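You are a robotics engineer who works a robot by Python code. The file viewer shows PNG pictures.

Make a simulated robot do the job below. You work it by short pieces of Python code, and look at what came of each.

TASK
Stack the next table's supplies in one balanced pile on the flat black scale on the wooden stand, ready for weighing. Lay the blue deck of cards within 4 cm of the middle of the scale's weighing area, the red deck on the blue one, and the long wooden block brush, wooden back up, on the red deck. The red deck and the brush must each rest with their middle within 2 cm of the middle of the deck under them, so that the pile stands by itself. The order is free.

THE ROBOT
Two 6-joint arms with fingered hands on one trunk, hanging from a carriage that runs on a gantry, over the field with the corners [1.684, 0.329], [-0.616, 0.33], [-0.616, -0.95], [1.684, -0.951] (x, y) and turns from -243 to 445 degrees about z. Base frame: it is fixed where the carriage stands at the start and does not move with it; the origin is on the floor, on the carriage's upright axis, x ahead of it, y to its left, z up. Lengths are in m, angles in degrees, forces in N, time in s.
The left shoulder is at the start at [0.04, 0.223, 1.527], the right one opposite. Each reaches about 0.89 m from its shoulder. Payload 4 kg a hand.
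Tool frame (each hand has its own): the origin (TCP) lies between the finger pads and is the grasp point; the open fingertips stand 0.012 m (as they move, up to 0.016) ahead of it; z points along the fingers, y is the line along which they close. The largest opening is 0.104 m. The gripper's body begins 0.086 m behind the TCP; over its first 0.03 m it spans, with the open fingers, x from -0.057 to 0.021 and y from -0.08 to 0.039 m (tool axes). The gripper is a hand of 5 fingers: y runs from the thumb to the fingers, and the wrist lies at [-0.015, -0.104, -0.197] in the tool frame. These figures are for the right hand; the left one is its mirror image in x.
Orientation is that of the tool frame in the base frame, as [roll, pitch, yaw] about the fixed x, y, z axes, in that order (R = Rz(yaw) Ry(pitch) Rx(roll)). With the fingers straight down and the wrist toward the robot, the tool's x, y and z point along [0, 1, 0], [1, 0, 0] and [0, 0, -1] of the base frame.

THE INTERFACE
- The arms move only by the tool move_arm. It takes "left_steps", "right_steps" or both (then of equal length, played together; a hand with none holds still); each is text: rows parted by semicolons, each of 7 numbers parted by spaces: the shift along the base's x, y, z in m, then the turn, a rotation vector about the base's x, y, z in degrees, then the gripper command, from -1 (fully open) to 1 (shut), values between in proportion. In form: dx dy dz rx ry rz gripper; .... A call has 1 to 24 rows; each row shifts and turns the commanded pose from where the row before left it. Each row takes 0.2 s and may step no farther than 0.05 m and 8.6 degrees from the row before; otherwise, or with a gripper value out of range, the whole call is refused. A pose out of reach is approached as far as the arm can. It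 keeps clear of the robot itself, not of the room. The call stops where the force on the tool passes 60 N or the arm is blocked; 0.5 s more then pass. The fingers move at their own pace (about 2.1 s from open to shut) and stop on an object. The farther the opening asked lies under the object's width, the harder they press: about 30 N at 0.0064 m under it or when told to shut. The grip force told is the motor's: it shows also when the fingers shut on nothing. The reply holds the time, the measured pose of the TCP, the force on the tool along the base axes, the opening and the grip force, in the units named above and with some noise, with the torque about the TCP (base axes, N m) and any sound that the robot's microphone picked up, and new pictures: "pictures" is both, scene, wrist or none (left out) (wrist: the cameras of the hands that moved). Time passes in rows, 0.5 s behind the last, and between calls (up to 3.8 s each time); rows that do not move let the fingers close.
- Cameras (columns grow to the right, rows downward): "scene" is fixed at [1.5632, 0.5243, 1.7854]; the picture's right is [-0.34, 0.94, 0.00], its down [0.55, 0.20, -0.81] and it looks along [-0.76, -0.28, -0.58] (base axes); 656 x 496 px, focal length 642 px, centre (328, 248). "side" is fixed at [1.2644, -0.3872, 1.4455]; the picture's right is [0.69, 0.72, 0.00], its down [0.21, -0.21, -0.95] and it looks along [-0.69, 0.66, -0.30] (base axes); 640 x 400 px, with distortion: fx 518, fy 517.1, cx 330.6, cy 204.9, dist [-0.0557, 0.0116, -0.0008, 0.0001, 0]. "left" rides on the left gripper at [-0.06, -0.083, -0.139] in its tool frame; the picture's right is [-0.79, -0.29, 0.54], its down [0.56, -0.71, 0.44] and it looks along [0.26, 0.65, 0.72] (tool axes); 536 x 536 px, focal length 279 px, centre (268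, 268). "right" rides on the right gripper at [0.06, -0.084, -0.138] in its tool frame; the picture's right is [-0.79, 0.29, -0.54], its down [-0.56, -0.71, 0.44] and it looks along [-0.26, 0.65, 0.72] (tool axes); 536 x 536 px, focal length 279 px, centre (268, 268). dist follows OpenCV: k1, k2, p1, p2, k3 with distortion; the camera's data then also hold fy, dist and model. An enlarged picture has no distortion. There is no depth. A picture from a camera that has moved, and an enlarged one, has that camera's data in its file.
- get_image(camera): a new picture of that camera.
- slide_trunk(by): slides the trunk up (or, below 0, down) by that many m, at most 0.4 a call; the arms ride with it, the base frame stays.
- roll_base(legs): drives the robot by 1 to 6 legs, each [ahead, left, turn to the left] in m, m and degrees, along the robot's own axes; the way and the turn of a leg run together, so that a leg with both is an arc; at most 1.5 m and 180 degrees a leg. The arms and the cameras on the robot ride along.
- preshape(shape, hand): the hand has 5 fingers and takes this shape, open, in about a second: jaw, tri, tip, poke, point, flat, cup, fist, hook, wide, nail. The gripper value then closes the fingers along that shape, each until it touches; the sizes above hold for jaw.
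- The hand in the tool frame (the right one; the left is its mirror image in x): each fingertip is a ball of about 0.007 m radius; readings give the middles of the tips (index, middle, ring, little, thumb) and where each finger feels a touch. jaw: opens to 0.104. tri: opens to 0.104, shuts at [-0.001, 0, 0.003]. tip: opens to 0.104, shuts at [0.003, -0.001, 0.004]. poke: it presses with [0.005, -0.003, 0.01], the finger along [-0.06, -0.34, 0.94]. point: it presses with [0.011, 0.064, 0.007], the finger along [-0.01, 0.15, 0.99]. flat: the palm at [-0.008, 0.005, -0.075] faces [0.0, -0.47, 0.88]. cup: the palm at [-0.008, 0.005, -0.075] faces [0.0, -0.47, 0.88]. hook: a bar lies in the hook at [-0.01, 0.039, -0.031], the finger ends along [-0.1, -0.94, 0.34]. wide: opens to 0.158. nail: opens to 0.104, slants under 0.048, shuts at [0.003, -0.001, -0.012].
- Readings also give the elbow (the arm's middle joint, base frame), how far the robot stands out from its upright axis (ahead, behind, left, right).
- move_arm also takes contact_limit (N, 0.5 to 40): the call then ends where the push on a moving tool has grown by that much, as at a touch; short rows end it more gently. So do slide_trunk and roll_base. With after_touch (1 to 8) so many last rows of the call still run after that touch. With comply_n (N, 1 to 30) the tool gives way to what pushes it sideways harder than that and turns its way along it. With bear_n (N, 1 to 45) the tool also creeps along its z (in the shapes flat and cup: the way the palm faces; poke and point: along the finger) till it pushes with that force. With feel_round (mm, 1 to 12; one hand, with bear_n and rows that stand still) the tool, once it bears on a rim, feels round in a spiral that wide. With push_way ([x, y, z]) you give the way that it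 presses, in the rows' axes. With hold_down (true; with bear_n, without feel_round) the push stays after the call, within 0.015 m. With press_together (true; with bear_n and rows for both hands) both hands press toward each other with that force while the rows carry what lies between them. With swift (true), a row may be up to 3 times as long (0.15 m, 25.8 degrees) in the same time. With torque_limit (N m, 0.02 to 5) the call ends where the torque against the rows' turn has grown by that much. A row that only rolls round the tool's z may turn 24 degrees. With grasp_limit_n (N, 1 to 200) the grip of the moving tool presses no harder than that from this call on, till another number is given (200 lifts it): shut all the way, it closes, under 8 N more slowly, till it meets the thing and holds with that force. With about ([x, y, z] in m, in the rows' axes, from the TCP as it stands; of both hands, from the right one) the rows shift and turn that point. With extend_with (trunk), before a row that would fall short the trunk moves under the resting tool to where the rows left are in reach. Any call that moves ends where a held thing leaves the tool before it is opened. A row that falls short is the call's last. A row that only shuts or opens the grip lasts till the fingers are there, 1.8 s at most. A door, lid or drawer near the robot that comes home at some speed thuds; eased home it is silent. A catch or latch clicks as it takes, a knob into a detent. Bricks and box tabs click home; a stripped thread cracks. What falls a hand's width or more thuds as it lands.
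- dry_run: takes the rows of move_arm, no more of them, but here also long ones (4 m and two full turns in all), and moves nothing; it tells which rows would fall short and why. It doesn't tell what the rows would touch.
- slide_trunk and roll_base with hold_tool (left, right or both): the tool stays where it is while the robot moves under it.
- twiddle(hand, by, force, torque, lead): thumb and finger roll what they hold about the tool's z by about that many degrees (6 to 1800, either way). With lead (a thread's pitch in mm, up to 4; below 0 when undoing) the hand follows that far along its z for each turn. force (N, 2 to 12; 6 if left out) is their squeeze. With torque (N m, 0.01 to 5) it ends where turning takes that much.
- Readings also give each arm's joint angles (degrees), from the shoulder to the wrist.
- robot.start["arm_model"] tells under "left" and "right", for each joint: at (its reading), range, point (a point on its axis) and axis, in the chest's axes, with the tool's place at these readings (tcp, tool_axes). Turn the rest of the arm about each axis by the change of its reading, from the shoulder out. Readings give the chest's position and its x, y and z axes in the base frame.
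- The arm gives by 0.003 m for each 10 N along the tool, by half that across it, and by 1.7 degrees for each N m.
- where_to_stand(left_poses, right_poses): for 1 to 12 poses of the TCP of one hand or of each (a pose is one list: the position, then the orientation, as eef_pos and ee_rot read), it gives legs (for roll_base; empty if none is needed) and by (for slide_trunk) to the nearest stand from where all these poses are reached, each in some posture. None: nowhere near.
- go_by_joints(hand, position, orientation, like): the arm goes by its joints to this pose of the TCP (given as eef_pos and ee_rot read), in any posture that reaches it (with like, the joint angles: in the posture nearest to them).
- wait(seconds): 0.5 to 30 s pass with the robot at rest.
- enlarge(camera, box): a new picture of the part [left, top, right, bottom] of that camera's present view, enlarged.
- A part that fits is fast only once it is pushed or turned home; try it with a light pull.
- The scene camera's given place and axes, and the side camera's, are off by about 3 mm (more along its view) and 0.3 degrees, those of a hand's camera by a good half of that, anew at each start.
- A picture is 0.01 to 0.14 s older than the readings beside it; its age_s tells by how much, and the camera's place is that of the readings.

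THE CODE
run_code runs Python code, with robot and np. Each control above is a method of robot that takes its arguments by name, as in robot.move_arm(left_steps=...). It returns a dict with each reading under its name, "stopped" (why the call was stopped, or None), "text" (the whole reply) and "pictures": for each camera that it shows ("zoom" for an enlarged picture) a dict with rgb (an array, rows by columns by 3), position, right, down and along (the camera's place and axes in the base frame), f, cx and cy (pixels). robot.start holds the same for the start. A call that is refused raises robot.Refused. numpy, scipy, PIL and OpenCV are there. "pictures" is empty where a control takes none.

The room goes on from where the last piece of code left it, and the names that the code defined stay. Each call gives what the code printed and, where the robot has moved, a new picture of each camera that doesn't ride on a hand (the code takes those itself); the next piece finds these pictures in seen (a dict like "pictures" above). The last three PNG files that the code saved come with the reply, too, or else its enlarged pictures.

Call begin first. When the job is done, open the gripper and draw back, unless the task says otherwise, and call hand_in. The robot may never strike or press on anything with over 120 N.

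Request:
begin()

```text
The code runs in /workdir/runs/start0.
t: 0.0
left_eef_pos: [0.2918, 0.3942, 1.0753]
left_ee_rot: [179.9, 0.0, 90.0]
left_force: [0.7, 0.8, -0.4]
left_wrist_torque: [0.01, 0.0, 0.03]
left_gripper_width: 0.1035
left_gripper_force: 0.0
left_shape: jaw
left_fingertips: [[-0.0115, 0.0588, 0.0027], [0.0099, 0.0598, 0.0045], [0.0305, 0.0585, -0.0001], [0.0549, 0.0552, -0.0182], [-0.0001, -0.0591, 0.0022]]
left_joint angles: [-53.9, 61.0, 0.0, 127.7, -1.4, -37.2, 62.1]
left_elbow: [-0.0774, 0.5246, 1.4063]
right_eef_pos: [0.5918, -0.4239, 1.1172]
right_ee_rot: [-180.0, 0.0, 90.0]
right_force: [0.1, 0.7, -0.1]
right_wrist_torque: [0.0, 0.04, 0.0]
right_gripper_width: 0.1036
right_gripper_force: 0.0
right_shape: jaw
right_fingertips: [[0.0112, 0.0579, 0.003], [-0.0094, 0.0585, 0.0044], [-0.0314, 0.0592, -0.0006], [-0.0552, 0.055, -0.0186], [0.0, -0.0582, 0.0017]]
right_joint angles: [22.2, 22.9, 0.0, 85.9, 23.3, -71.4, -1.7]
right_elbow: [0.1886, -0.358, 1.2424]
trunk travel left (down, up): [-0.7, 0.1]
robot x, y, heading: [0.0011, 0.0026, 0.1]
stands out: [0.668, 0.152, 0.605, 0.487]
chest position: [0.0004, -0.0007, 1.5272]
chest axes: [[1.0, 0.0, 0.0], [0.0, 1.0, 0.0], [0.0, 0.0, 1.0]]
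at 0 s; pictures: scene, side
```

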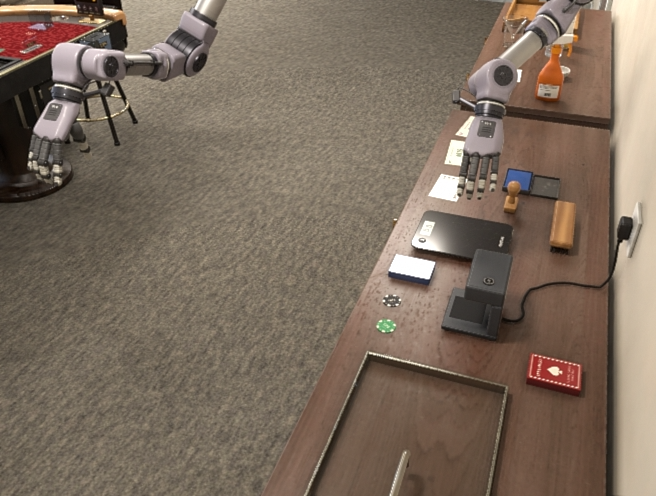

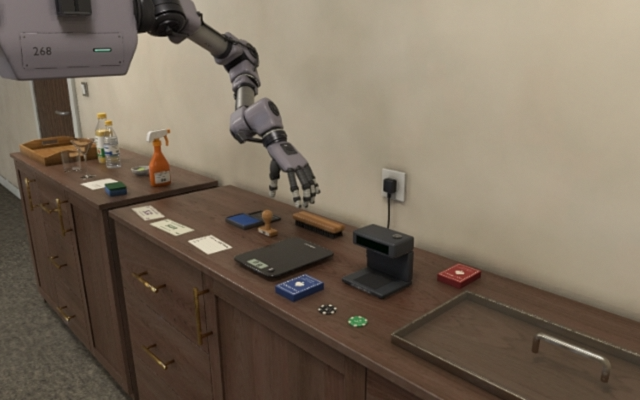

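```python
import numpy as np, cv2
from PIL import Image
print(robot.start.keys())
print(robot.start['arm_model'])
for k,v in robot.start['pictures'].items():
    print(k,{a:b for a,b in v.items() if a!='rgb'})
z1=robot.enlarge(camera='scene',box=[370,150,620,400])
z2=robot.enlarge(camera='side',box=[210,180,500,340])
print(z1['text'])
print({a:b for a,b in z1['pictures']['zoom'].items() if a!='rgb'}, z1['pictures']['zoom']['rgb'].shape)
```

```text
dict_keys(['stopped', 'text', 't', 'left_eef_pos', 'left_ee_rot', 'left_force', 'left_wrist_torque', 'left_gripper_width', 'left_gripper_force', 'left_shape', 'left_fingertips', 'left_joint angles', 'left_elbow', 'right_eef_pos', 'right_ee_rot', 'right_force', 'right_wrist_torque', 'right_gripper_width', 'right_gripper_force', 'right_shape', 'right_fingertips', 'right_joint angles', 'right_elbow', 'trunk travel left (down, up)', 'robot x, y, heading', 'stands out', 'chest position', 'chest axes', 'pictures', 'arm_model'])
{'left': {'at': [-53.94, 60.97, 0.0, 127.73, -1.42, -37.21, 62.08], 'range': [[-66.0, 170.0], [-23.0, 147.0], [0.0, 0.0], [2.0, 144.0], [-164.0, 164.0], [-115.0, 115.0], [-172.0, 172.0]], 'point': [[0.04, 0.1524, 0.0], [0.04, 0.223, 0.0], [-0.0005, 0.3133, -0.0295], [-0.0772, 0.5239, -0.1227], [-0.0059, 0.4919, -0.1905], [0.1864, 0.4089, -0.2548], [0.2196, 0.4088, -0.2986]], 'axis': [[0.0, -1.0, 0.0], [0.5886, 0.0, -0.8084], [0.0, 0.0, 0.0], [-0.7068, -0.4853, -0.5147], [-0.7056, 0.535, 0.4646], [-0.7054, -0.468, -0.5323], [-0.6027, 0.0007, 0.798]], 'slides': [False, False, False, False, False, False, False], 'tcp': [0.2911, 0.3937, -0.4519], 'tool_axes': [[0.0006, 1.0, -0.0004], [1.0, -0.0006, 0.0011], [0.0011, -0.0004, -1.0]]}, 'right': {'at': [22.17, 22.85, 0.0, 85.89, 23.31, -71.39, -1.7], 'range': [[-66.0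, 170.0], [-23.0, 147.0], [0.0, 0.0], [2.0, 144.0], [-164.0, 164.0], [-115.0, 115.0], [-172.0, 172.0]], 'point': [[0.04, -0.1523, 0.0], [0.04, -0.223, 0.0], [0.0759, -0.2631, -0.0881], [0.1877, -0.3566, -0.2822], [0.2899, -0.3711, -0.2777], [0.4877, -0.4395, -0.2125], [0.5208, -0.4395, -0.2565]], 'axis': [[0.0, -1.0, 0.0], [-0.9261, 0.0, -0.3774], [0.0, 0.0, 0.0], [-0.1465, -0.9215, 0.3596], [0.9486, -0.0279, 0.3152], [-0.0236, -0.9996, -0.0173], [0.6018, -0.0004, -0.7986]], 'slides': [False, False, False, False, False, False, False], 'tcp': [0.5922, -0.4246, -0.4098], 'tool_axes': [[0.0, 1.0, -0.0005], [1.0, 0.0, 0.0], [0.0, -0.0005, -1.0]]}}
scene {'position': array([1.5632, 0.5243, 1.7854]), 'right': array([-0.3388,  0.9408,  0.    ]), 'down': array([ 0.5486,  0.1976, -0.8124]), 'along': array([-0.7643, -0.2753, -0.5831]), 'f': 642.4, 'cx': 328.0, 'cy': 248.0, 'age_s': 0.023}
right {'position': array([ 0.5092, -0.3646,  1.2554]), 'right': array([ 0.2889, -0.7886,  0.5429]), 'down': array([-0.7065, -0.5582, -0.435 ]), 'along': array([ 0.6461, -0.2578, -0.7184]), 'f': 278.6, 'cx': 268.0, 'cy': 268.0, 'age_s': 0.03}
left {'position': array([0.2077, 0.3337, 1.2136]), 'right': array([-0.289 , -0.7888, -0.5425]), 'down': array([-0.7042,  0.5591, -0.4376]), 'along': array([ 0.6485,  0.2555, -0.717 ]), 'f': 278.6, 'cx': 268.0, 'cy': 268.0, 'age_s': 0.042}
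side {'position': array([ 1.2644, -0.3872,  1.4455]), 'right': array([0.692 , 0.7219, 0.    ]), 'down': array([ 0.2148, -0.2059, -0.9547]), 'along': array([-0.6892,  0.6606, -0.2975]), 'f': 518.0, 'cx': 330.6, 'cy': 204.9, 'fy': 517.1, 'dist': array([-0.0557,  0.0116, -0.0008,  0.0001,  0.    ]), 'model': 'radial', 'age_s': 0.031}
1.98 times; it has an f, cx and cy of its own
{'position': array([1.5632, 0.5243, 1.7854]), 'right': array([-0.3388,  0.9408,  0.    ]), 'down': array([ 0.5486,  0.1976, -0.8124]), 'along': array([-0.7643, -0.2753, -0.5831]), 'f': 1274.5, 'cx': 5.2, 'cy': 194.4, 'age_s': 0.023} (496, 656, 3)
at 0 s; pictures: 002_zoom.png, 003_zoom.png
```

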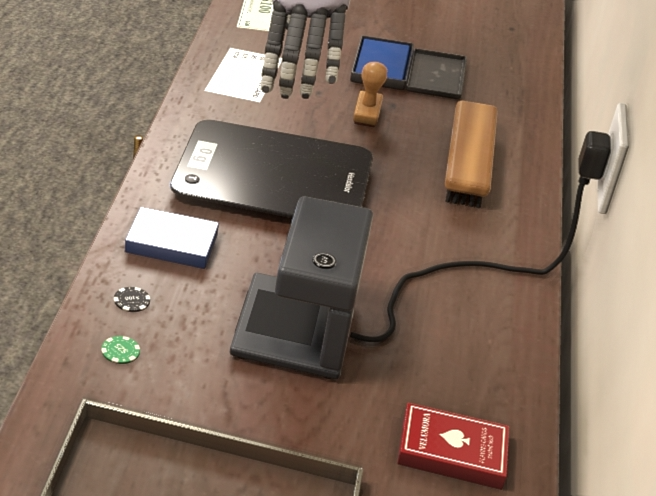

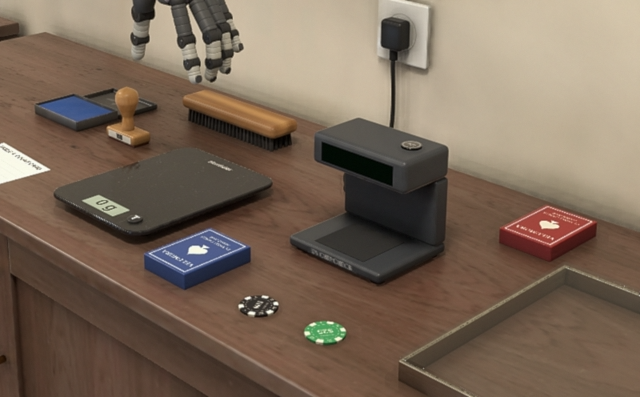

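```python
def ray(p,uv):
    u,v=uv
    x=(u-p['cx'])/p['f']; y=(v-p['cy'])/p.get('fy',p['f'])
    if 'dist' in p:
        K=np.array([[p['f'],0,p['cx']],[0,p['fy'],p['cy']],[0,0,1]])
        x,y=cv2.undistortPoints(np.array([[[u,v]]],float),K,np.array(p['dist']))[0,0]
    d=np.array(p['right'])*x+np.array(p['down'])*y+np.array(p['along'])
    return np.array(p['position']),d/np.linalg.norm(d)
def onz(p,uv,z):
    o,d=ray(p,uv); return o+d*(z-o[2])/d[2]
def tri(*obs):
    A=np.zeros((3,3));b=np.zeros(3);rs=[]
    for p,uv in obs:
        o,d=ray(p,uv);M=np.eye(3)-np.outer(d,d);A+=M;b+=M@o;rs.append((o,M))
    X=np.linalg.solve(A,b)
    return X,[round(float(np.linalg.norm(M@(X-o))),4) for o,M in rs]
def proj(p,X):
    d=np.array(X)-p['position']
    return np.array([p['cx']+p['f']*(d@p['right'])/(d@p['along']),p['cy']+p['f']*(d@p['down'])/(d@p['along'])])
def zoom(cam,box,name=None):
    r=robot.enlarge(camera=cam,box=box)['pictures']['zoom']
    if name: Image.fromarray(r['rgb']).save(name)
    return r
np.set_printoptions(precision=4,suppress=True)
sa=zoom('scene',[380,195,525,305],'a.png')
sb=zoom('side',[225,228,345,303],'b.png')
wl=robot.get_image(camera='left')['pictures']['left']
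Image.fromarray(wl['rgb']).save('c.png')
```

```text
at 0 s; pictures: a.png, b.png, c.png
```

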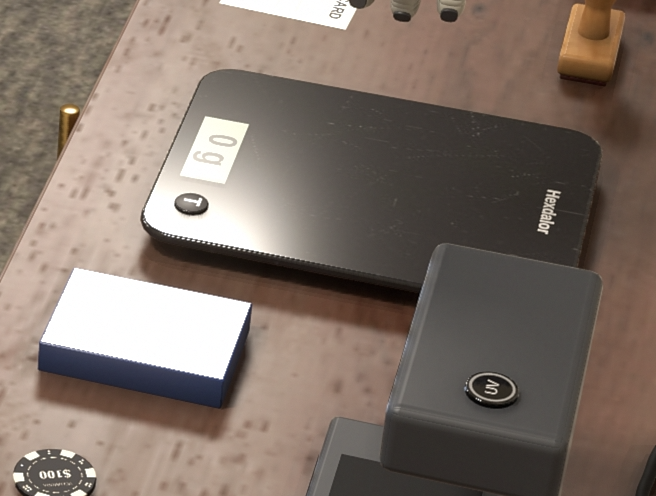

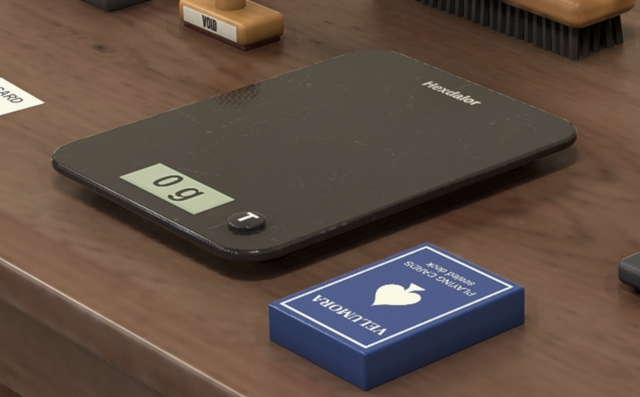

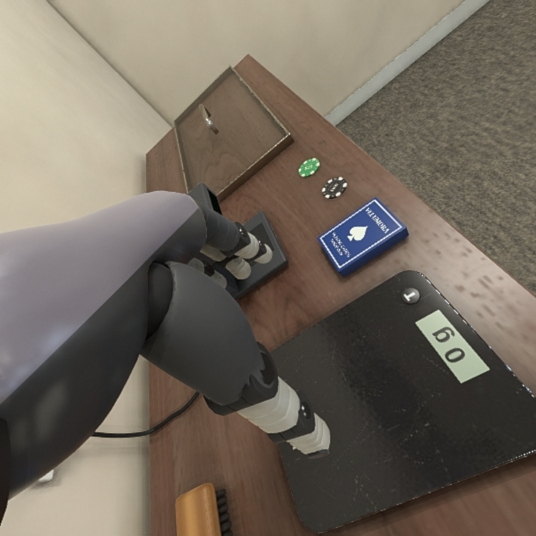

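```python
B=[tri((sa,a),(sb,b)) for a,b in [((75,268),(269,305)),((251,303),(428,243)),((225,376),(524,288)),((40,343),(364,355))]]
for b in B: print(b)
Bp=np.array([b[0] for b in B]); print(Bp.mean(0), [np.linalg.norm(Bp[i]-Bp[(i+1)%4]) for i in range(4)])
print('bottom',tri((sa,(221,407)),(sb,(524,323))),tri((sa,(39,371)),(sb,(365,390))))
print('T',tri((sa,(191,202)),(sb,(247,218)),(wl,(411,296))))
print('disp',tri((sa,(206,117)),(sb,(120,176))),tri((sa,(249,124)),(sb,(160,163))),tri((sa,(226,183)),(sb,(235,199))),tri((sa,(180,176)),(sb,(194,214))))
for uv in [(375,199),(319,238),(338,270),(407,229)]:
    print(onz(wl,uv,Bp[:,2].mean()))
sc=zoom('scene',[510,335,605,407],'a.png')
sd=zoom('side',[425,252,497,297],'b.png')
```

```text
(array([0.3935, 0.2695, 0.9134]), [0.0016, 0.0016])
(array([0.3952, 0.3603, 0.9149]), [0.002, 0.002])
(array([0.4585, 0.361 , 0.9149]), [0.0028, 0.0028])
(array([0.459 , 0.2692, 0.9132]), [0.0012, 0.0012])
[0.4265 0.315  0.9141] [np.float64(0.09086240916029155), np.float64(0.0633910209498832), np.float64(0.0918777260821433), np.float64(0.06553849264675661)]
bottom (array([0.4591, 0.3609, 0.8972]), [0.002, 0.002]) (array([0.4588, 0.2696, 0.8962]), [0.0009, 0.0009])
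T (array([0.3272, 0.31  , 0.9212]), [0.0037, 0.0019, 0.0027])
disp (array([0.2356, 0.3013, 0.9152]), [0.0012, 0.0012]) (array([0.2353, 0.3251, 0.9153]), [0.0016, 0.0016]) (array([0.2952, 0.3256, 0.9152]), [0.0017, 0.0017]) (array([0.2961, 0.301 , 0.915 ]), [0.0013, 0.0013])
[0.4687 0.2655 0.9141]
[0.4691 0.3535 0.9141]
[0.4073 0.3551 0.9141]
[0.4026 0.2638 0.9141]
at 0 s; pictures: a.png, b.png
```

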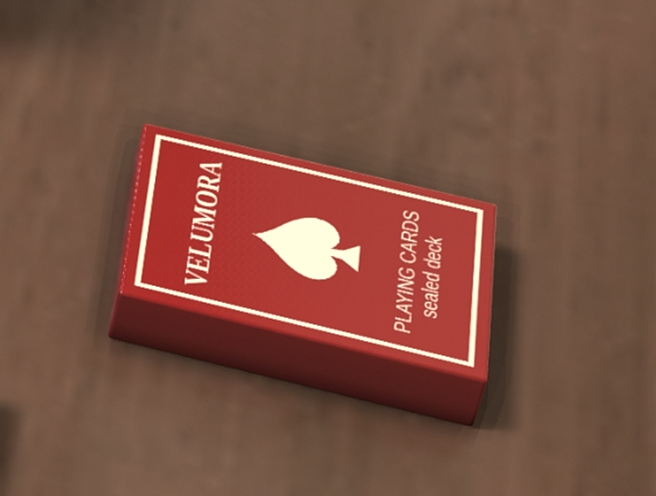

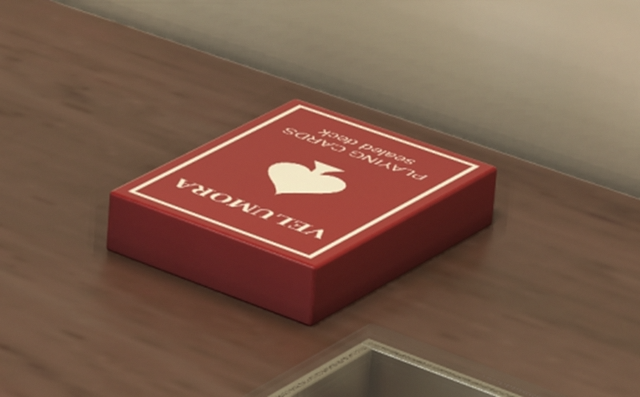

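```python
se=zoom('scene',[495,175,610,262],'c.png')
sf=zoom('side',[280,200,355,247],'d.png')
```

```text
at 0 s; pictures: c.png, d.png
```

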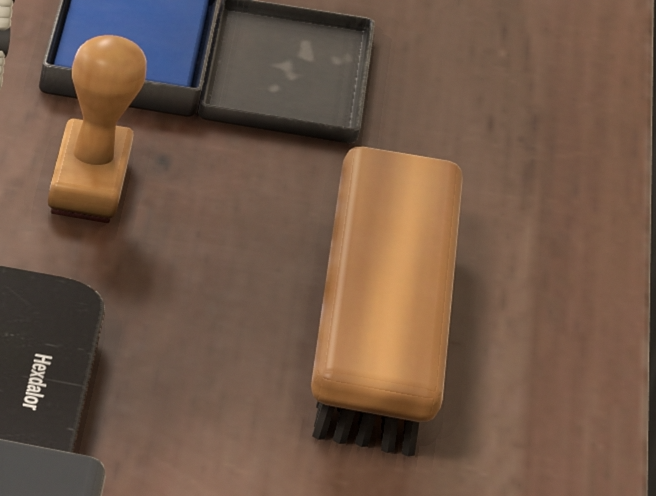

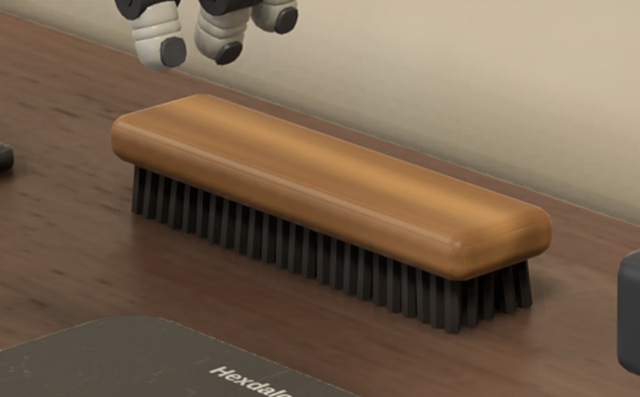

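```python
Rd=[tri((sc,a),(sd,b)) for a,b in [((146,124),(110,192)),((496,205),(296,99)),((487,378),(496,168)),((120,291),(316,268))]]
for b in Rd: print(b)
Rp=np.array([b[0] for b in Rd]); print(Rp.mean(0), [np.linalg.norm(Rp[i]-Rp[(i+1)%4]) for i in range(4)])
print('brush bristle bottom',tri((se,(314,438)),(sf,(452,333))),tri((se,(414,456)),(sf,(531,307))))
print('brush top',tri((se,(322,373)),(sf,(457,245))),tri((se,(435,393)),(sf,(536,212))),tri((se,(352,150)),(sf,(122,119))),tri((se,(455,164)),(sf,(202,96))))
print('stamp top',tri((z1['pictures']['zoom'],(374,74)),(z2['pictures']['zoom'],(127,98))))
Z1=z1['pictures']['zoom'];Z2=z2['pictures']['zoom']
print('UV btn',tri((Z1,(324,260)),(Z2,(411,145))))
for a,b in [((299,198),(315,134)),((371,208),(358,118)),((358,283),(448,147)),((280,270),(405,169))]:
    print('UV',tri((Z1,a),(Z2,b)))
for uv in [(211,68),(606,133),(137,232)]: print('scale',onz(sa,uv,0.915))
for uv in [(40,156),(370,44),(592,128),(245,264)]: print('scale',onz(sb,uv,0.915))
for uv in [(415,263),(560,440),(310,540),(262,352)]: print('scale',onz(wl,uv,0.918))
S=robot.start['pictures']['scene']
print('wall',onz(S,(607,300),0.897),onz(S,(607,480),0.897),'front',onz(S,(265,490),0.897),onz(S,(400,215),0.897))
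print('tray',[onz(S,uv,0.925) for uv in [(368,352),(507,386)]])
```

```text
(array([0.6161, 0.5904, 0.9151]), [0.0022, 0.0022])
(array([0.6167, 0.6817, 0.9159]), [0.0025, 0.0025])
(array([0.6817, 0.6817, 0.9157]), [0.0028, 0.0028])
(array([0.6823, 0.5899, 0.9156]), [0.0025, 0.0025])
[0.6492 0.6359 0.9156] [np.float64(0.09125167241719448), np.float64(0.06494473766659559), np.float64(0.09181988660866089), np.float64(0.06621341348039142)]
brush bristle bottom (array([0.242 , 0.6015, 0.8979]), [0.0025, 0.0025]) (array([0.2413, 0.6409, 0.8975]), [0.0029, 0.0029])
brush top (array([0.2477, 0.5982, 0.9331]), [0.0028, 0.0028]) (array([0.2433, 0.642 , 0.9322]), [0.0016, 0.0016]) (array([0.0687, 0.5979, 0.9358]), [0.0024, 0.0024]) (array([0.0636, 0.6415, 0.9343]), [0.0028, 0.0028])
stamp top (array([0.0761, 0.4892, 0.9597]), [0.0018, 0.0018])
UV btn (array([0.5691, 0.4883, 1.0265]), [0.0016, 0.0016])
UV (array([0.4684, 0.4491, 1.0216]), [0.0013, 0.0013])
UV (array([0.4658, 0.5205, 1.0232]), [0.0027, 0.0027])
UV (array([0.5897, 0.5232, 1.0221]), [0.0031, 0.0031])
UV (array([0.5909, 0.4511, 1.0182]), [0.0036, 0.0036])
scale [0.1828 0.2923 0.915 ]
scale [0.175  0.5087 0.915 ]
scale [0.3516 0.2914 0.915 ]
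scale [0.1901 0.2862 0.915 ]
scale [0.1833 0.5043 0.915 ]
scale [0.3533 0.5084 0.915 ]
scale [0.3588 0.2839 0.915 ]
scale [0.3588 0.283  0.918 ]
scale [0.1908 0.2907 0.918 ]
scale [0.1878 0.4982 0.918 ]
scale [0.3639 0.4894 0.918 ]
wall [0.3761 0.7287 0.897 ] [0.8402 0.7317 0.897 ] front [1.0392 0.2314 0.897 ] [0.2004 0.2289 0.897 ]
tray [array([0.7245, 0.3019, 0.925 ]), array([0.7218, 0.5576, 0.925 ])]
at 0 s; pictures: none, as the robot has not moved
```

```python
from scipy.spatial.transform import Rotation as Rot
from scipy.optimize import least_squares
AM=robot.start['arm_model']
def fk(hand,q):
    m=AM[hand]; R=np.eye(3); t=np.zeros(3); pts=[]
    for i in range(7):
        p=np.array(m['point'][i]); a=np.array(m['axis'][i])
        pts.append(R@p+t)
        if np.linalg.norm(a)<0.5: continue
        Ri=Rot.from_rotvec(a/np.linalg.norm(a)*np.radians(q[i]-m['at'][i])).as_matrix()
        t=R@(p-Ri@p)+t; R=R@Ri
    return R@np.array(m['tcp'])+t, R@np.array(m['tool_axes']).T, np.array(pts)
def ik(hand,pos,Rm,base,q0):
    # base: x,y,heading,chest z
    Rb=Rot.from_euler('z',base[2],degrees=True).as_matrix(); tb=np.array([base[0],base[1],base[3]])
    idx=[0,1,3,4,5,6]; rg=np.array(AM[hand]['range'])[idx]
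    def full(x):
        q=np.zeros(7); q[idx]=x; return q
    def res(x):
        p,R,_=fk(hand,full(x))
        return np.r_[Rb@p+tb-pos,0.2*Rot.from_matrix(Rb@R@Rm.T).as_rotvec()]
    s=least_squares(res,np.clip(np.array(q0)[idx],rg[:,0]+.01,rg[:,1]-.01),bounds=(rg[:,0],rg[:,1]))
    q=full(s.x); p,R,pts=fk(hand,q)
    return q,np.linalg.norm(s.fun),(Rb@pts.T).T+tb
def Rdown(yaw): return Rot.from_euler('xyz',[180,0,yaw],degrees=True).as_matrix()
q0=AM['left']['at']
T={'blue':([0.43,0.312,0.912],90),'scale':([0.27,0.41,0.93],90),'scaleH':([0.27,0.41,1.1],90),'red':([0.65,0.636,0.912],90),'redH':([0.65,0.636,1.08],90),'brush':([0.156,0.62,0.93],180),'brushH':([0.156,0.62,1.08],180)}
for base in [(0,0,0,1.527),(0,0.1,0,1.527),(0.2,0.1,0,1.527),(0.2,0.1,30,1.527),(0.3,0.05,45,1.527),(0.3,0.0,60,1.527),(0.3,0.0,90,1.527)]:
    print(base)
    for k,(p,y) in T.items():
        q,e,pts=ik('left',np.array(p),Rdown(y),base,q0)
        print('  ',k,q.round(0),round(e,4),'elbow',pts[3].round(3),'wrist',pts[5].round(3))
print('socket',tri((Z1,(594,155)),(Z2,(395,33))))
print('chips',tri((Z1,(132,298)),(Z2,(259,305))),tri((Z1,(120,348)),(Z2,(325,332))))
```

```text
(0, 0, 0, 1.527)
   blue [ -8.   6.   0.  89.   6. -45.  -0.] 0.0 elbow [0.024 0.261 1.184] wrist [0.326 0.327 1.109]
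   scale [-37.  29.   0. 105.  15. -30.  14.] 0.0 elbow [-0.118  0.388  1.268] wrist [0.165 0.425 1.127]
   scaleH [-61.  69.   0. 129. -14. -42.  79.] 0.027 elbow [-0.053  0.544  1.441] wrist [0.174 0.394 1.283]
   red [ 43.  28.   0.  18.  49. -23. -48.] 0.1003 elbow [0.27  0.382 1.324] wrist [0.462 0.566 1.144]
   redH [ 56.  33.   0.  18.  41. -43. -43.] 0.0334 elbow [0.298 0.408 1.391] wrist [0.513 0.618 1.28 ]
   brush [-41.  42.   0.  90.  -3. -58. 118.] 0.0 elbow [-0.106  0.452  1.314] wrist [0.141 0.516 1.127]
   brushH [-66.  75.   0. 116.   8. -79. 150.] 0.0488 elbow [-0.031  0.555  1.462] wrist [0.168 0.474 1.229]
(0, 0.1, 0, 1.527)
   blue [ -8.  -9.   0.  89.  -9. -44.   0.] 0.0 elbow [0.025 0.27  1.186] wrist [0.326 0.327 1.109]
   scale [-35.   9.   0. 111.   4. -39.   5.] 0.0 elbow [-0.13   0.375  1.231] wrist [0.166 0.425 1.127]
   scaleH [-41.  21.   0. 143.   5. -63.  19.] 0.0 elbow [-0.149  0.449  1.267] wrist [0.165 0.425 1.297]
   red [ 44.  21.   0.  17.  42. -24. -41.] 0.0595 elbow [0.284 0.449 1.317] wrist [0.491 0.607 1.13 ]
   redH [ 46.  27.   0.  38.  33. -53. -26.] 0.0 elbow [0.284 0.477 1.337] wrist [0.546 0.651 1.277]
   brush [-40.  28.   0. 101. -16. -69. 114.] 0.0 elbow [-0.135  0.482  1.275] wrist [0.141 0.516 1.127]
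   brushH [-66.  66.   0. 131.   2. -87. 147.] 0.0151 elbow [-0.073  0.639  1.444] wrist [0.148 0.499 1.264]
(0.2, 0.1, 0, 1.527)
   blue [-39. -12.   0. 110.  -5. -33.  -8.] 0.0 elbow [0.052 0.249 1.247] wrist [0.326 0.327 1.109]
   scale [-64.   9.   0. 110. -11.  -9.  20.] 0.0 elbow [-0.052  0.379  1.351] wrist [0.165 0.425 1.127]
   scaleH [-66.  -0.   0. 144. -10. -50.   5.] 0.0671 elbow [-0.062  0.32   1.359] wrist [0.235 0.384 1.276]
   red [  4.  32.   0.  65.  48. -37. -22.] 0.0 elbow [0.289 0.508 1.239] wrist [0.546 0.651 1.109]
   redH [-11.  54.   0.  98.  47. -47.   9.] 0.0 elbow [0.232 0.6   1.321] wrist [0.545 0.651 1.277]
   brush [-66.  27.   0.  97. -31. -50. 138.] 0.0103 elbow [-0.028  0.48   1.375] wrist [0.15  0.511 1.118]
   brushH [-66.  28.   0. 124. -26. -92. 123.] 0.0902 elbow [-0.027  0.482  1.375] wrist [0.24  0.453 1.212]
(0.2, 0.1, 30, 1.527)
   blue [-24. -23.   0. 102.  10. -51. -50.] 0.0159 elbow [0.105 0.147 1.225] wrist [0.318 0.348 1.1  ]
   scale [-40.   5.   0. 118.  26. -46. -39.] 0.0 elbow [-0.063  0.237  1.246] wrist [0.166 0.425 1.127]
   scaleH [-47.  19.   0. 144.  26. -58. -18.] 0.0302 elbow [-0.121  0.299  1.283] wrist [0.162 0.445 1.267]
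   red [ 47.   2.   0.  16.  35. -33. -56.] 0.0168 elbow [0.352 0.46  1.314] wrist [0.532 0.636 1.116]
   redH [ 35.   3.   0.  67.  21. -70. -32.] 0.0 elbow [0.309 0.438 1.264] wrist [0.546 0.651 1.277]
   brush [-37.  23.   0. 101. -22. -54.  88.] 0.0 elbow [-0.089  0.344  1.256] wrist [0.141 0.516 1.127]
   brushH [-63.  64.   0. 132.  -8. -73. 121.] 0.0 elbow [-0.135  0.522  1.431] wrist [0.141 0.516 1.277]
(0.3, 0.05, 45, 1.527)
   blue [-26. -20.   0. 107.  15. -59. -63.] 0.0 elbow [0.174 0.072 1.223] wrist [0.326 0.327 1.109]
   scale [-36.  20.   0. 115.  44. -50. -49.] 0.0 elbow [-0.03   0.201  1.248] wrist [0.166 0.425 1.127]
   scaleH [-54.  56.   0. 144.  32. -41.  -3.] 0.001 elbow [-0.129  0.339  1.389] wrist [0.165 0.426 1.297]
   red [ 48.  -3.   0.  16.  36. -37. -67.] 0.0283 elbow [0.376 0.419 1.318] wrist [0.526 0.621 1.121]
   redH [ 40.  -3.   0.  60.  23. -73. -45.] 0.0 elbow [0.355 0.395 1.282] wrist [0.546 0.651 1.277]
   brush [-27.  28.   0.  93. -10. -45.  69.] 0.0 elbow [-0.024  0.273  1.244] wrist [0.141 0.516 1.127]
   brushH [-55.  73.   0. 122.  -1. -58. 111.] 0.0027 elbow [-0.107  0.425  1.446] wrist [0.144 0.515 1.275]
(0.3, 0.0, 60, 1.527)
   blue [-13. -23.   0.  96.  13. -68. -72.] 0.0 elbow [0.222 0.044 1.211] wrist [0.326 0.327 1.109]
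   scale [-14.  10.   0. 104.  42. -71. -63.] 0.0 elbow [0.049 0.133 1.191] wrist [0.166 0.425 1.127]
   scaleH [-66. 144.   0. 114. -86. -22. 172.] 0.0186 elbow [0.086 0.478 1.613] wrist [0.166 0.429 1.317]
   red [ 50. -14.   0.  15.  29. -31. -71.] 0.0949 elbow [0.335 0.343 1.334] wrist [0.483 0.553 1.144]
   redH [-66. 147.   0. 101.  76.  49.  14.] 0.3335 elbow [0.103 0.479 1.617] wrist [0.179 0.619 1.337]
   brush [ -0.  15.   0.  78.  -6. -47.  37.] 0.0 elbow [0.064 0.217 1.195] wrist [0.141 0.515 1.127]
   brushH [ -2.  24.   0. 107.   2. -73.  37.] 0.0 elbow [0.017 0.232 1.211] wrist [0.141 0.515 1.277]
(0.3, 0.0, 90, 1.527)
   blue [-66. 147.   0. 138.  81.  33. -31.] 0.3791 elbow [-0.11   0.316  1.617] wrist [-0.01   0.304  1.311]
   scale [-66. 147.   0. 127.  76.  29. -21.] 0.2709 elbow [-0.11   0.316  1.617] wrist [-0.037  0.361  1.306]
   scaleH [-66. 147.   0. 126.  71.  39. -15.] 0.1736 elbow [-0.11   0.316  1.617] wrist [-0.034  0.367  1.308]
   red [  47.  -23.    0.   10.   68.  -39. -121.] 0.2227 elbow [0.211 0.294 1.335] wrist [0.315 0.494 1.105]
   redH [-60. 147.   0. 127.  74.  54. -21.] 0.5761 elbow [-0.11   0.306  1.643] wrist [-0.034  0.378  1.338]
   brush [ 28. -12.   0.  43. -21. -35.  15.] 0.0 elbow [0.149 0.223 1.243] wrist [0.141 0.515 1.127]
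   brushH [ 25. -17.   0.  77. -18. -65.   4.] 0.0 elbow [0.175 0.205 1.24 ] wrist [0.141 0.516 1.277]
socket (array([0.3489, 0.7231, 1.0608]), [0.0018, 0.0018])
chips (array([0.538 , 0.2988, 0.8997]), [0.0019, 0.0019]) (array([0.6185, 0.3079, 0.8998]), [0.002, 0.002])
at 0 s; pictures: none, as the robot has not moved
```

```python
last=robot.start
def pose(r=None):
    r=r or last
    return np.array(r['left_eef_pos']),Rot.from_euler('xyz',r['left_ee_rot'],degrees=True).as_matrix()
def show(r):
    print('t',r['t'],'stop',r['stopped'],'pos',r['left_eef_pos'],'rot',r['left_ee_rot'],'F',r['left_force'],'T',r['left_wrist_torque'],'w',r['left_gripper_width'],'gf',r['left_gripper_force'],'q',r['left_joint angles'],'elb',r['left_elbow'])
def gw(w): return float(np.clip(1-2*w/0.104,-1,1))
G=-1.0
def rows_to(pos,Rm=None,g=None,step=0.03,astep=6.0,hold=1):
    p,R=pose(); d=np.array(pos)-p
    rv=np.zeros(3) if Rm is None else np.degrees(Rot.from_matrix(Rm@R.T).as_rotvec())
    n=int(max(1,np.ceil(np.linalg.norm(d)/step),np.ceil(np.linalg.norm(rv)/astep)))
    g=G if g is None else g
    rows=[np.r_[d/n,rv/n,g]]*n+[np.r_[np.zeros(6),g]]*hold
    return rows
def fmt(rows): return '; '.join(' '.join('%.5f'%x for x in r) for r in rows)
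def run(rows,verbose=True,**kw):
    global last,G
    for i in range(0,len(rows),24):
        last=robot.move_arm(left_steps=fmt(rows[i:i+24]),**kw); G=rows[i:i+24][-1][6]
        if last['stopped']: break
    if verbose: show(last)
    return last
def go(pos,Rm=None,g=None,step=0.03,astep=6.0,hold=1,**kw):
    return run(rows_to(pos,Rm,g,step,astep,hold),**kw)
def wpic(name=None):
    p=robot.get_image(camera='left')['pictures']['left']
    if name: Image.fromarray(p['rgb']).save(name)
    return p
last=robot.preshape(shape='tri',hand='left'); print(last['text'])
go([0.30,0.30,1.07],Rdown(90))
w1=wpic(); z_w1=zoom('left',[200,150,536,486],'a.png')
go([0.43,0.312,1.02],Rdown(90),g=gw(0.088))
print(last['text'])
w2=wpic('b.png')
```

```text
t: 0.9
left_eef_pos: [0.2918, 0.3942, 1.0753]
left_ee_rot: [179.9, 0.0, 90.0]
left_force: [-0.1, -0.7, 1.0]
left_wrist_torque: [-0.04, 0.0, 0.05]
left_gripper_width: 0.1036
left_gripper_force: 0.1
left_shape: tri
left_fingertips: [[-0.0115, 0.0588, 0.0027], [0.0099, 0.0598, 0.0045], [0.0269, -0.0074, -0.0503], [0.0414, -0.0104, -0.0547], [-0.0001, -0.0591, 0.0022]]
left_joint angles: [-53.9, 61.0, 0.0, 127.7, -1.4, -37.2, 62.1]
left_elbow: [-0.0774, 0.5246, 1.4063]
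right_eef_pos: [0.5918, -0.4239, 1.1172]
right_ee_rot: [-180.0, 0.0, 90.0]
right_force: [-0.2, 0.3, 0.3]
right_wrist_torque: [0.01, -0.02, 0.01]
right_gripper_width: 0.1036
right_gripper_force: 0.0
right_shape: jaw
right_fingertips: [[0.0112, 0.0579, 0.003], [-0.0094, 0.0585, 0.0044], [-0.0314, 0.0592, -0.0006], [-0.0552, 0.055, -0.0186], [0.0, -0.0582, 0.0017]]
right_joint angles: [22.2, 22.9, 0.0, 85.9, 23.3, -71.4, -1.7]
right_elbow: [0.1886, -0.358, 1.2424]
trunk travel left (down, up): [-0.7, 0.1]
robot x, y, heading: [0.0011, 0.0026, 0.1]
stands out: [0.668, 0.152, 0.605, 0.487]
chest position: [0.0004, -0.0007, 1.5272]
chest axes: [[1.0, 0.0, 0.0], [0.0, 1.0, 0.0], [0.0, 0.0, 1.0]]
t 2.3 stop None pos [0.2995, 0.298, 1.0695] rot [180.0, 0.0, 89.9] F [-0.7, -0.1, -0.4] T [-0.02, 0.01, 0.0] w 0.1036 gf 0.0 q [-33.0, 11.4, 0.0, 135.4, 4.3, -65.0, 8.9] elb [-0.1172, 0.2937, 1.2274]
t 3.9 stop None pos [0.4302, 0.3133, 1.0205] rot [180.0, 0.0, 89.9] F [-0.6, -0.9, 0.5] T [0.0, 0.01, 0.0] w 0.0881 gf 0.1 q [-9.5, 9.6, 0.0, 110.4, 7.4, -63.7, 3.6] elb [0.0173, 0.2807, 1.1871]
t: 3.9
left_eef_pos: [0.4302, 0.3133, 1.0205]
left_ee_rot: [180.0, 0.0, 89.9]
left_force: [-0.6, -0.9, 0.5]
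left_wrist_torque: [0.0, 0.01, 0.0]
left_gripper_width: 0.0881
left_gripper_force: 0.1
left_shape: tri
left_fingertips: [[-0.01, 0.0515, 0.0044], [0.0094, 0.0507, 0.0041], [0.0258, -0.0067, -0.055], [0.0413, -0.0096, -0.0627], [0.0004, -0.0526, 0.0028]]
left_joint angles: [-9.5, 9.6, 0.0, 110.4, 7.4, -63.7, 3.6]
left_elbow: [0.0173, 0.2807, 1.1871]
right_eef_pos: [0.5916, -0.4238, 1.117]
right_ee_rot: [-180.0, 0.0, 90.0]
right_force: [-0.8, 0.2, -0.1]
right_wrist_torque: [-0.01, 0.02, 0.0]
right_gripper_width: 0.1036
right_gripper_force: 0.0
right_shape: jaw
right_fingertips: [[0.0112, 0.0579, 0.003], [-0.0094, 0.0585, 0.0044], [-0.0314, 0.0592, -0.0006], [-0.0552, 0.055, -0.0186], [0.0, -0.0582, 0.0017]]
right_joint angles: [22.2, 22.8, 0.0, 85.9, 23.3, -71.4, -1.7]
right_elbow: [0.1886, -0.358, 1.2424]
left joints allow a turn about the tool's z of: [110.0, -130.0]
trunk travel left (down, up): [-0.7, 0.1]
robot x, y, heading: [0.0011, 0.0026, 0.1]
stands out: [0.668, 0.094, 0.376, 0.487]
chest position: [0.0003, -0.0007, 1.5272]
chest axes: [[1.0, 0.0, -0.0001], [0.0, 1.0, 0.0], [0.0001, 0.0, 1.0]]
at 4 s; pictures: scene, side, a.png, b.png
```

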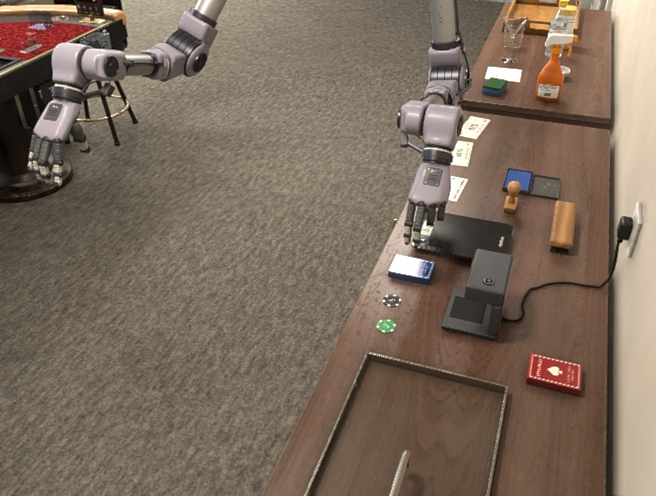

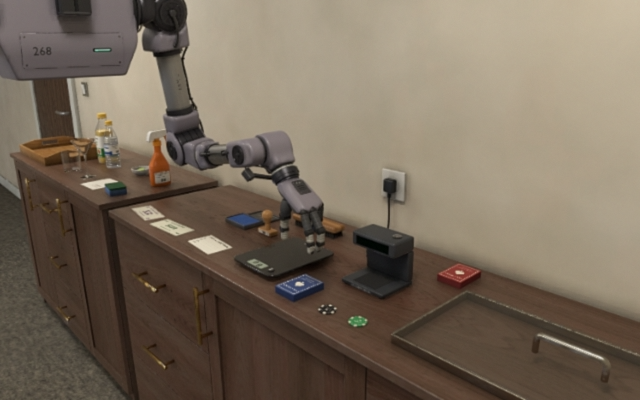

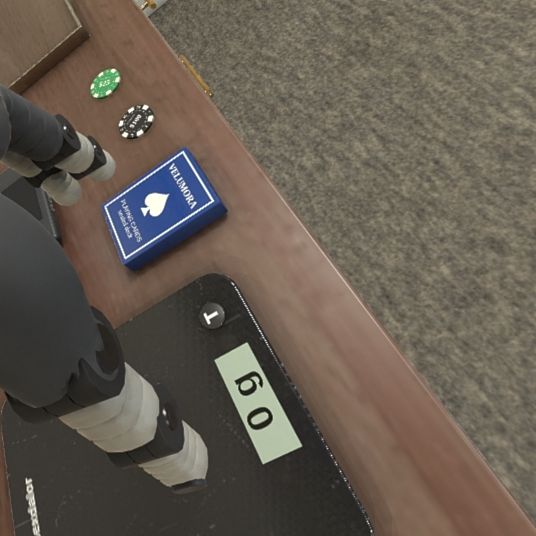

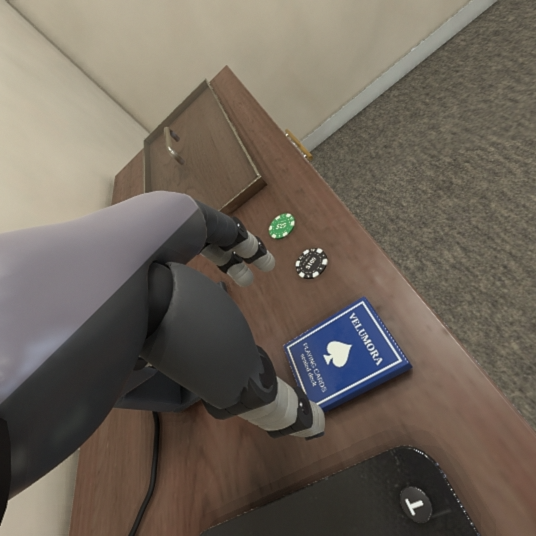

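```python
print(tri((wl,(375,199)),(z_w1,(186,148)),(w2,(364,297))))
print(tri((wl,(319,238)),(z_w1,(101,207)),(w2,(283,345))))
print(tri((wl,(407,229)),(z_w1,(227,207)),(w2,(411,364))))
print(tri((wl,(338,270)),(z_w1,(128,267))))
print('T',tri((wl,(411,296)),(z_w1,(212,316)),(w2,(416,504))))
print('chip',tri((wl,(335,187)),(z_w1,(136,121)),(w2,(311,263))),tri((wl,(309,167)),(z_w1,(105,83)),(w2,(282,226))))
print('disp',tri((wl,(439,310)),(z_w1,(247,342))),tri((wl,(415,322)),(z_w1,(214,358))),tri((wl,(490,370)),(z_w1,(302,446))),tri((wl,(461,383)),(z_w1,(264,464))))
for z in (0.915,0.918,0.921):
    print(z,[onz(w2,uv,z) for uv in [(364,297),(283,345),(411,364)]],[onz(z_w1,uv,z) for uv in [(186,148),(101,207),(227,207),(128,267)]])
zz=zoom('left',[260,270,440,450],'a.png')
```

```text
(array([0.4679, 0.2659, 0.915 ]), [0.0001, 0.0003, 0.0002])
(array([0.464 , 0.3547, 0.9212]), [0.0018, 0.0016, 0.0018])
(array([0.4012, 0.2638, 0.9125]), [0.002, 0.0023, 0.0005])
(array([0.4008, 0.3544, 0.9185]), [0.003, 0.003])
T (array([0.3285, 0.3081, 0.9222]), [0.0007, 0.0006, 0.0004])
chip (array([0.538 , 0.2935, 0.9102]), [0.0005, 0.0007, 0.0007]) (array([0.6165, 0.3036, 0.9101]), [0.0005, 0.0005, 0.0004])
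disp (array([0.3032, 0.296 , 0.9224]), [0.0003, 0.0003]) (array([0.3044, 0.3197, 0.9218]), [0.0003, 0.0003]) (array([0.2438, 0.2961, 0.9213]), [0.0003, 0.0003]) (array([0.244 , 0.3198, 0.9199]), [0.0001, 0.0001])
0.915 [array([0.468 , 0.2658, 0.915 ]), array([0.469, 0.358, 0.915]), array([0.4009, 0.2642, 0.915 ])] [array([0.4677, 0.2661, 0.915 ]), array([0.468 , 0.3583, 0.915 ]), array([0.397 , 0.2633, 0.915 ]), array([0.3995, 0.3548, 0.915 ])]
0.918 [array([0.4665, 0.2656, 0.918 ]), array([0.4675, 0.3568, 0.918 ]), array([0.4003, 0.2641, 0.918 ])] [array([0.4651, 0.2658, 0.918 ]), array([0.4654, 0.3571, 0.918 ]), array([0.3952, 0.263 , 0.918 ]), array([0.3977, 0.3536, 0.918 ])]
0.921 [array([0.465 , 0.2655, 0.921 ]), array([0.466 , 0.3555, 0.921 ]), array([0.3996, 0.264 , 0.921 ])] [array([0.4625, 0.2655, 0.921 ]), array([0.4628, 0.3558, 0.921 ]), array([0.3933, 0.2628, 0.921 ]), array([0.3958, 0.3524, 0.921 ])]
at 4 s; pictures: a.png
```

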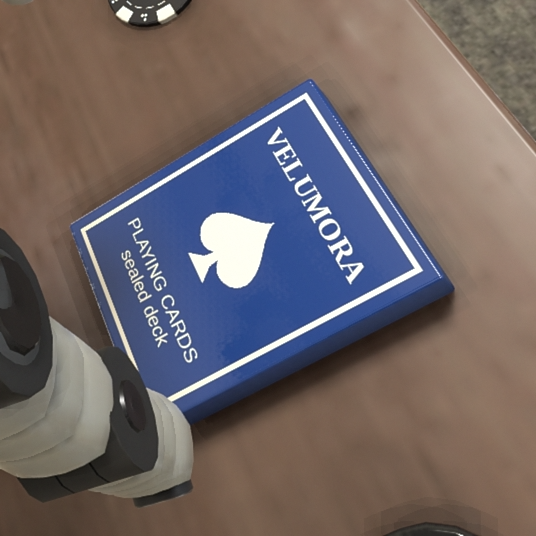

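```python
for z in (0.917,0.92):
    P=np.array([onz(zz,uv,z) for uv in [(307,94),(82,229),(420,270)]]); print(z,P,(P[1]+P[2])/2)
go([0.433,0.310,0.945],Rdown(90),step=0.02)
w3=wpic('a.png')
zs=zoom('side',[240,215,380,315],'b.png')
zc=zoom('scene',[365,200,475,310],'c.png')
```

```text
0.917 [[0.4636 0.2686 0.917 ]
 [0.4638 0.3533 0.917 ]
 [0.4057 0.2689 0.917 ]] [0.4347 0.3111 0.917 ]
0.92 [[0.4622 0.2684 0.92  ]
 [0.4623 0.3521 0.92  ]
 [0.4049 0.2687 0.92  ]] [0.4336 0.3104 0.92  ]
t 5.1 stop None pos [0.4325, 0.3117, 0.9453] rot [180.0, 0.1, 90.0] F [0.1, 0.3, 0.5] T [0.02, 0.0, -0.02] w 0.0882 gf 0.1 q [-8.6, 6.8, 0.0, 96.1, 6.3, -50.4, 0.9] elb [0.0178, 0.2644, 1.1854]
at 5 s; pictures: scene, side, a.png, b.png, c.png
```

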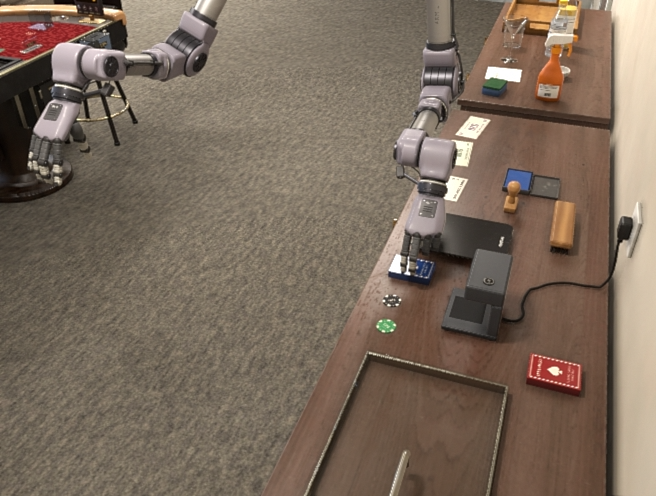

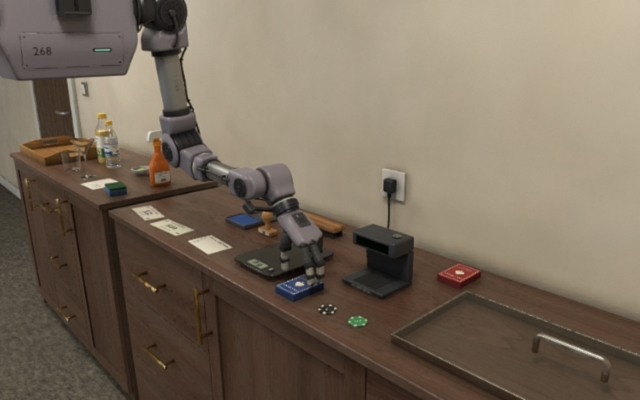

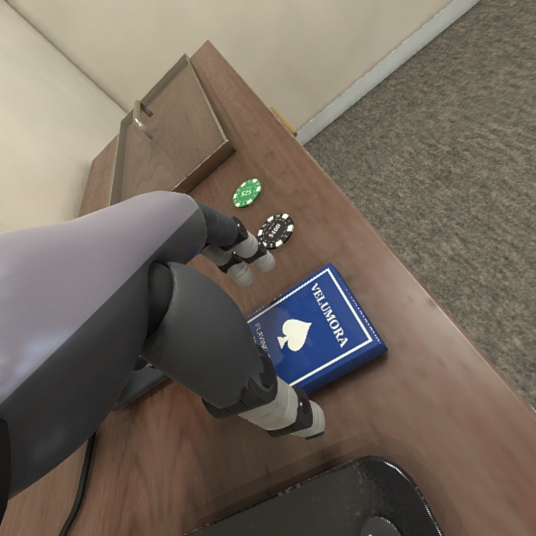

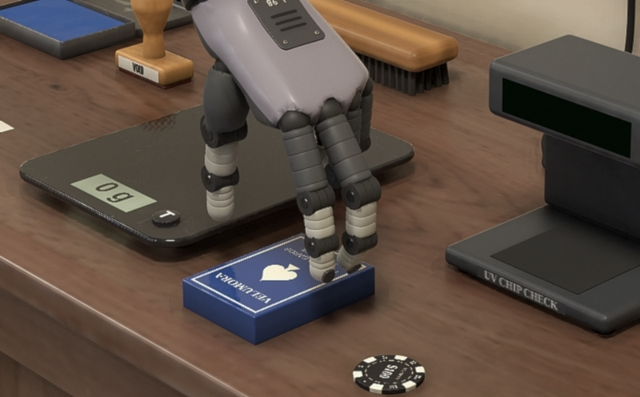

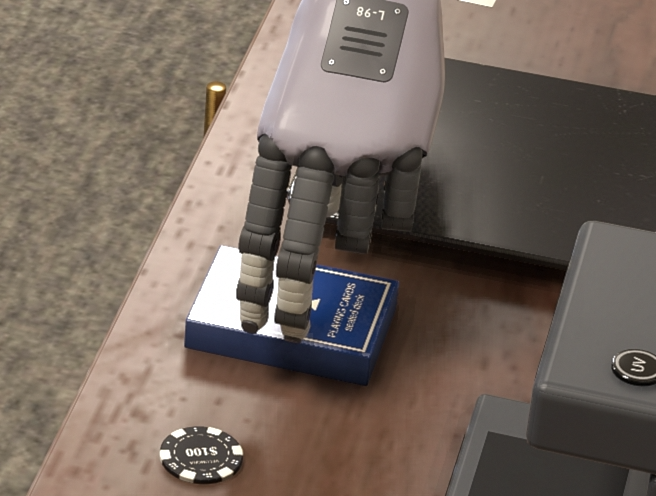

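```python
print(tri((w3,(330,264)),(w2,(364,297)),(wl,(375,199))), onz(w3,(330,264),0.92),onz(w3,(387,348),0.92))
go([0.433,0.310,0.908],Rdown(90),step=0.004,contact_limit=3)
print(last['text'][:700])
w4=wpic('a.png')
zs=zoom('side',[255,240,345,310],'b.png')
```

```text
(array([0.4674, 0.266 , 0.9157]), [0.0005, 0.0004, 0.0002]) [0.4642 0.2661 0.92  ] [0.3968 0.2639 0.92  ]
t 7.8 stop stopped in row 11 (left hand): the force on the tool changed by as much as was asked; the commanded pose now lies on the row's line, as far along as the tool got pos [0.4342, 0.308, 0.9118] rot [179.8, 0.0, 90.0] F [-0.7, -0.9, 1.7] T [0.0, -0.01, 0.0] w 0.0881 gf 0.1 q [-6.9, 5.7, 0.0, 88.6, 5.9, -44.5, -0.3] elb [0.0289, 0.2605, 1.1818]
t: 7.8
left_eef_pos: [0.4342, 0.308, 0.9118]
left_ee_rot: [179.8, 0.0, 90.0]
left_force: [-0.7, -0.9, 1.7]
left_wrist_torque: [0.0, -0.01, 0.0]
left_gripper_width: 0.0881
left_gripper_force: 0.1
left_shape: tri
left_fingertips: [[-0.01, 0.0515, 0.0044], [0.0094, 0.0507, 0.0041], [0.0258, -0.0067, -0.055], [0.0413, -0.0096, -0.0627], [0.0004, -0.0526, 0.0028]]
left_touch: [-, [0.0102, 0.0523, 0.0117], -, -, -]
left_joint angles: [-6.9, 5.7, 0.0, 88.6, 5.9, -44.5, -0.3]
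left_elbow: [0.0289, 0.2605, 1.1818]
right_eef_pos: [0.5918, -0.4239, 1.1171]
right_ee_rot: [-180.0, 0.0, 90.0]
right_force: [-0.5, 0.3, 0.1]
right_wrist_torque: [0.01, -0.02, -0.01]
right_gripper_width: 0.1036
right_gripper_fo
at 8 s; pictures: scene, side, a.png, b.png
```

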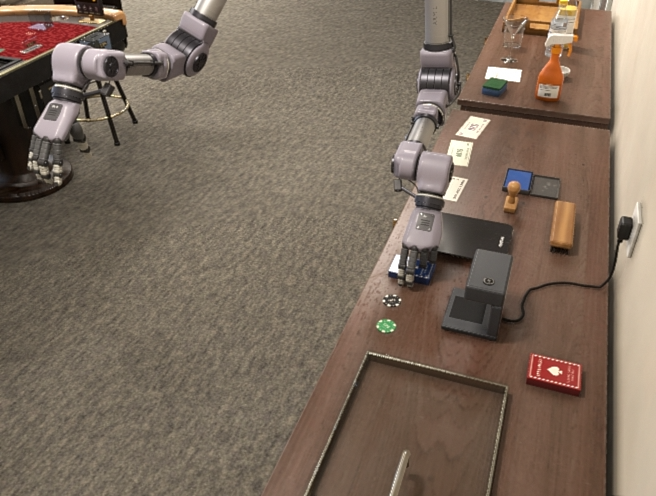

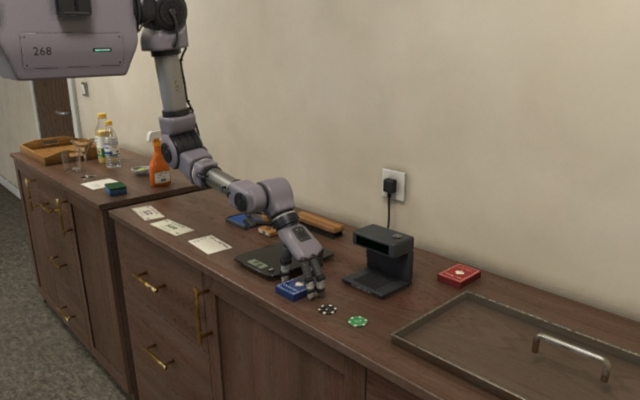

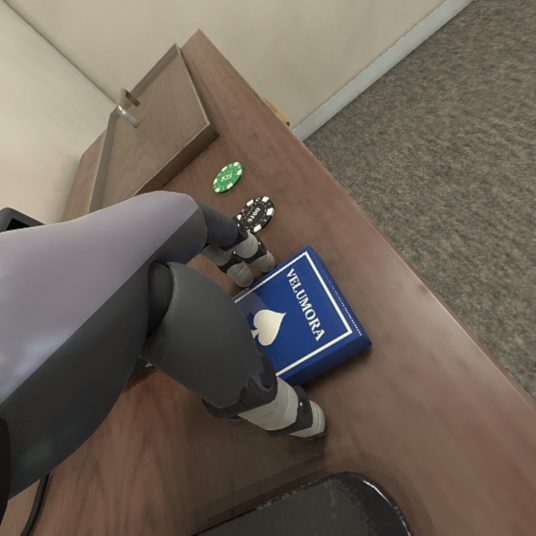

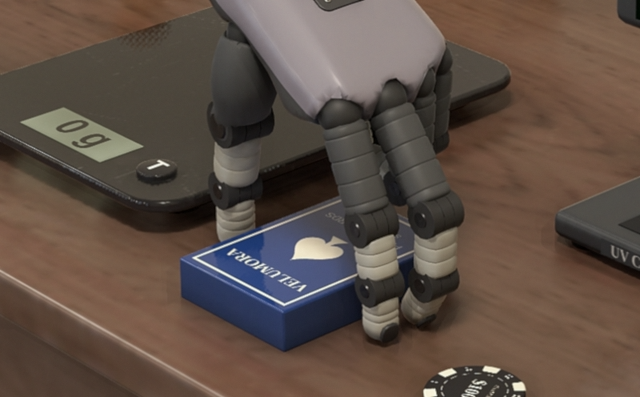

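```python
go([0.4335,0.310,0.9138],Rdown(90))
run([np.r_[np.zeros(6),gw(0.05)]]*3,grasp_limit_n=10)
print(last['left_fingertips'],last.get('left_touch'))
w5=wpic('a.png')
zs=zoom('side',[255,240,345,310],'b.png')
```

```text
t 8.3 stop None pos [0.4346, 0.3098, 0.9131] rot [179.9, 0.0, 90.0] F [-0.5, -0.2, -0.1] T [-0.02, 0.0, 0.0] w 0.0882 gf 0.1 q [-7.1, 6.0, 0.0, 89.1, 6.2, -45.0, -0.2] elb [0.0286, 0.2586, 1.1841]
t 10.2 stop None pos [0.4348, 0.3096, 0.9131] rot [179.9, 0.0, 90.0] F [-0.3, 0.2, 0.5] T [-0.03, -0.02, 0.01] w 0.0611 gf 9.9 q [-7.1, 6.0, 0.0, 89.1, 6.2, -44.9, -0.2] elb [0.0286, 0.2586, 1.1841]
[[-0.0087, 0.0355, 0.0041], [0.0102, 0.0362, 0.0039], [0.0272, -0.0073, -0.0633], [0.0418, -0.0098, -0.0679], [-0.0002, -0.0399, 0.0033]] [[-0.0094, 0.031, 0.0035], [0.0099, 0.031, 0.0044], None, None, [0.0, -0.035, 0.0038]]
at 10 s; pictures: scene, side, a.png, b.png
```

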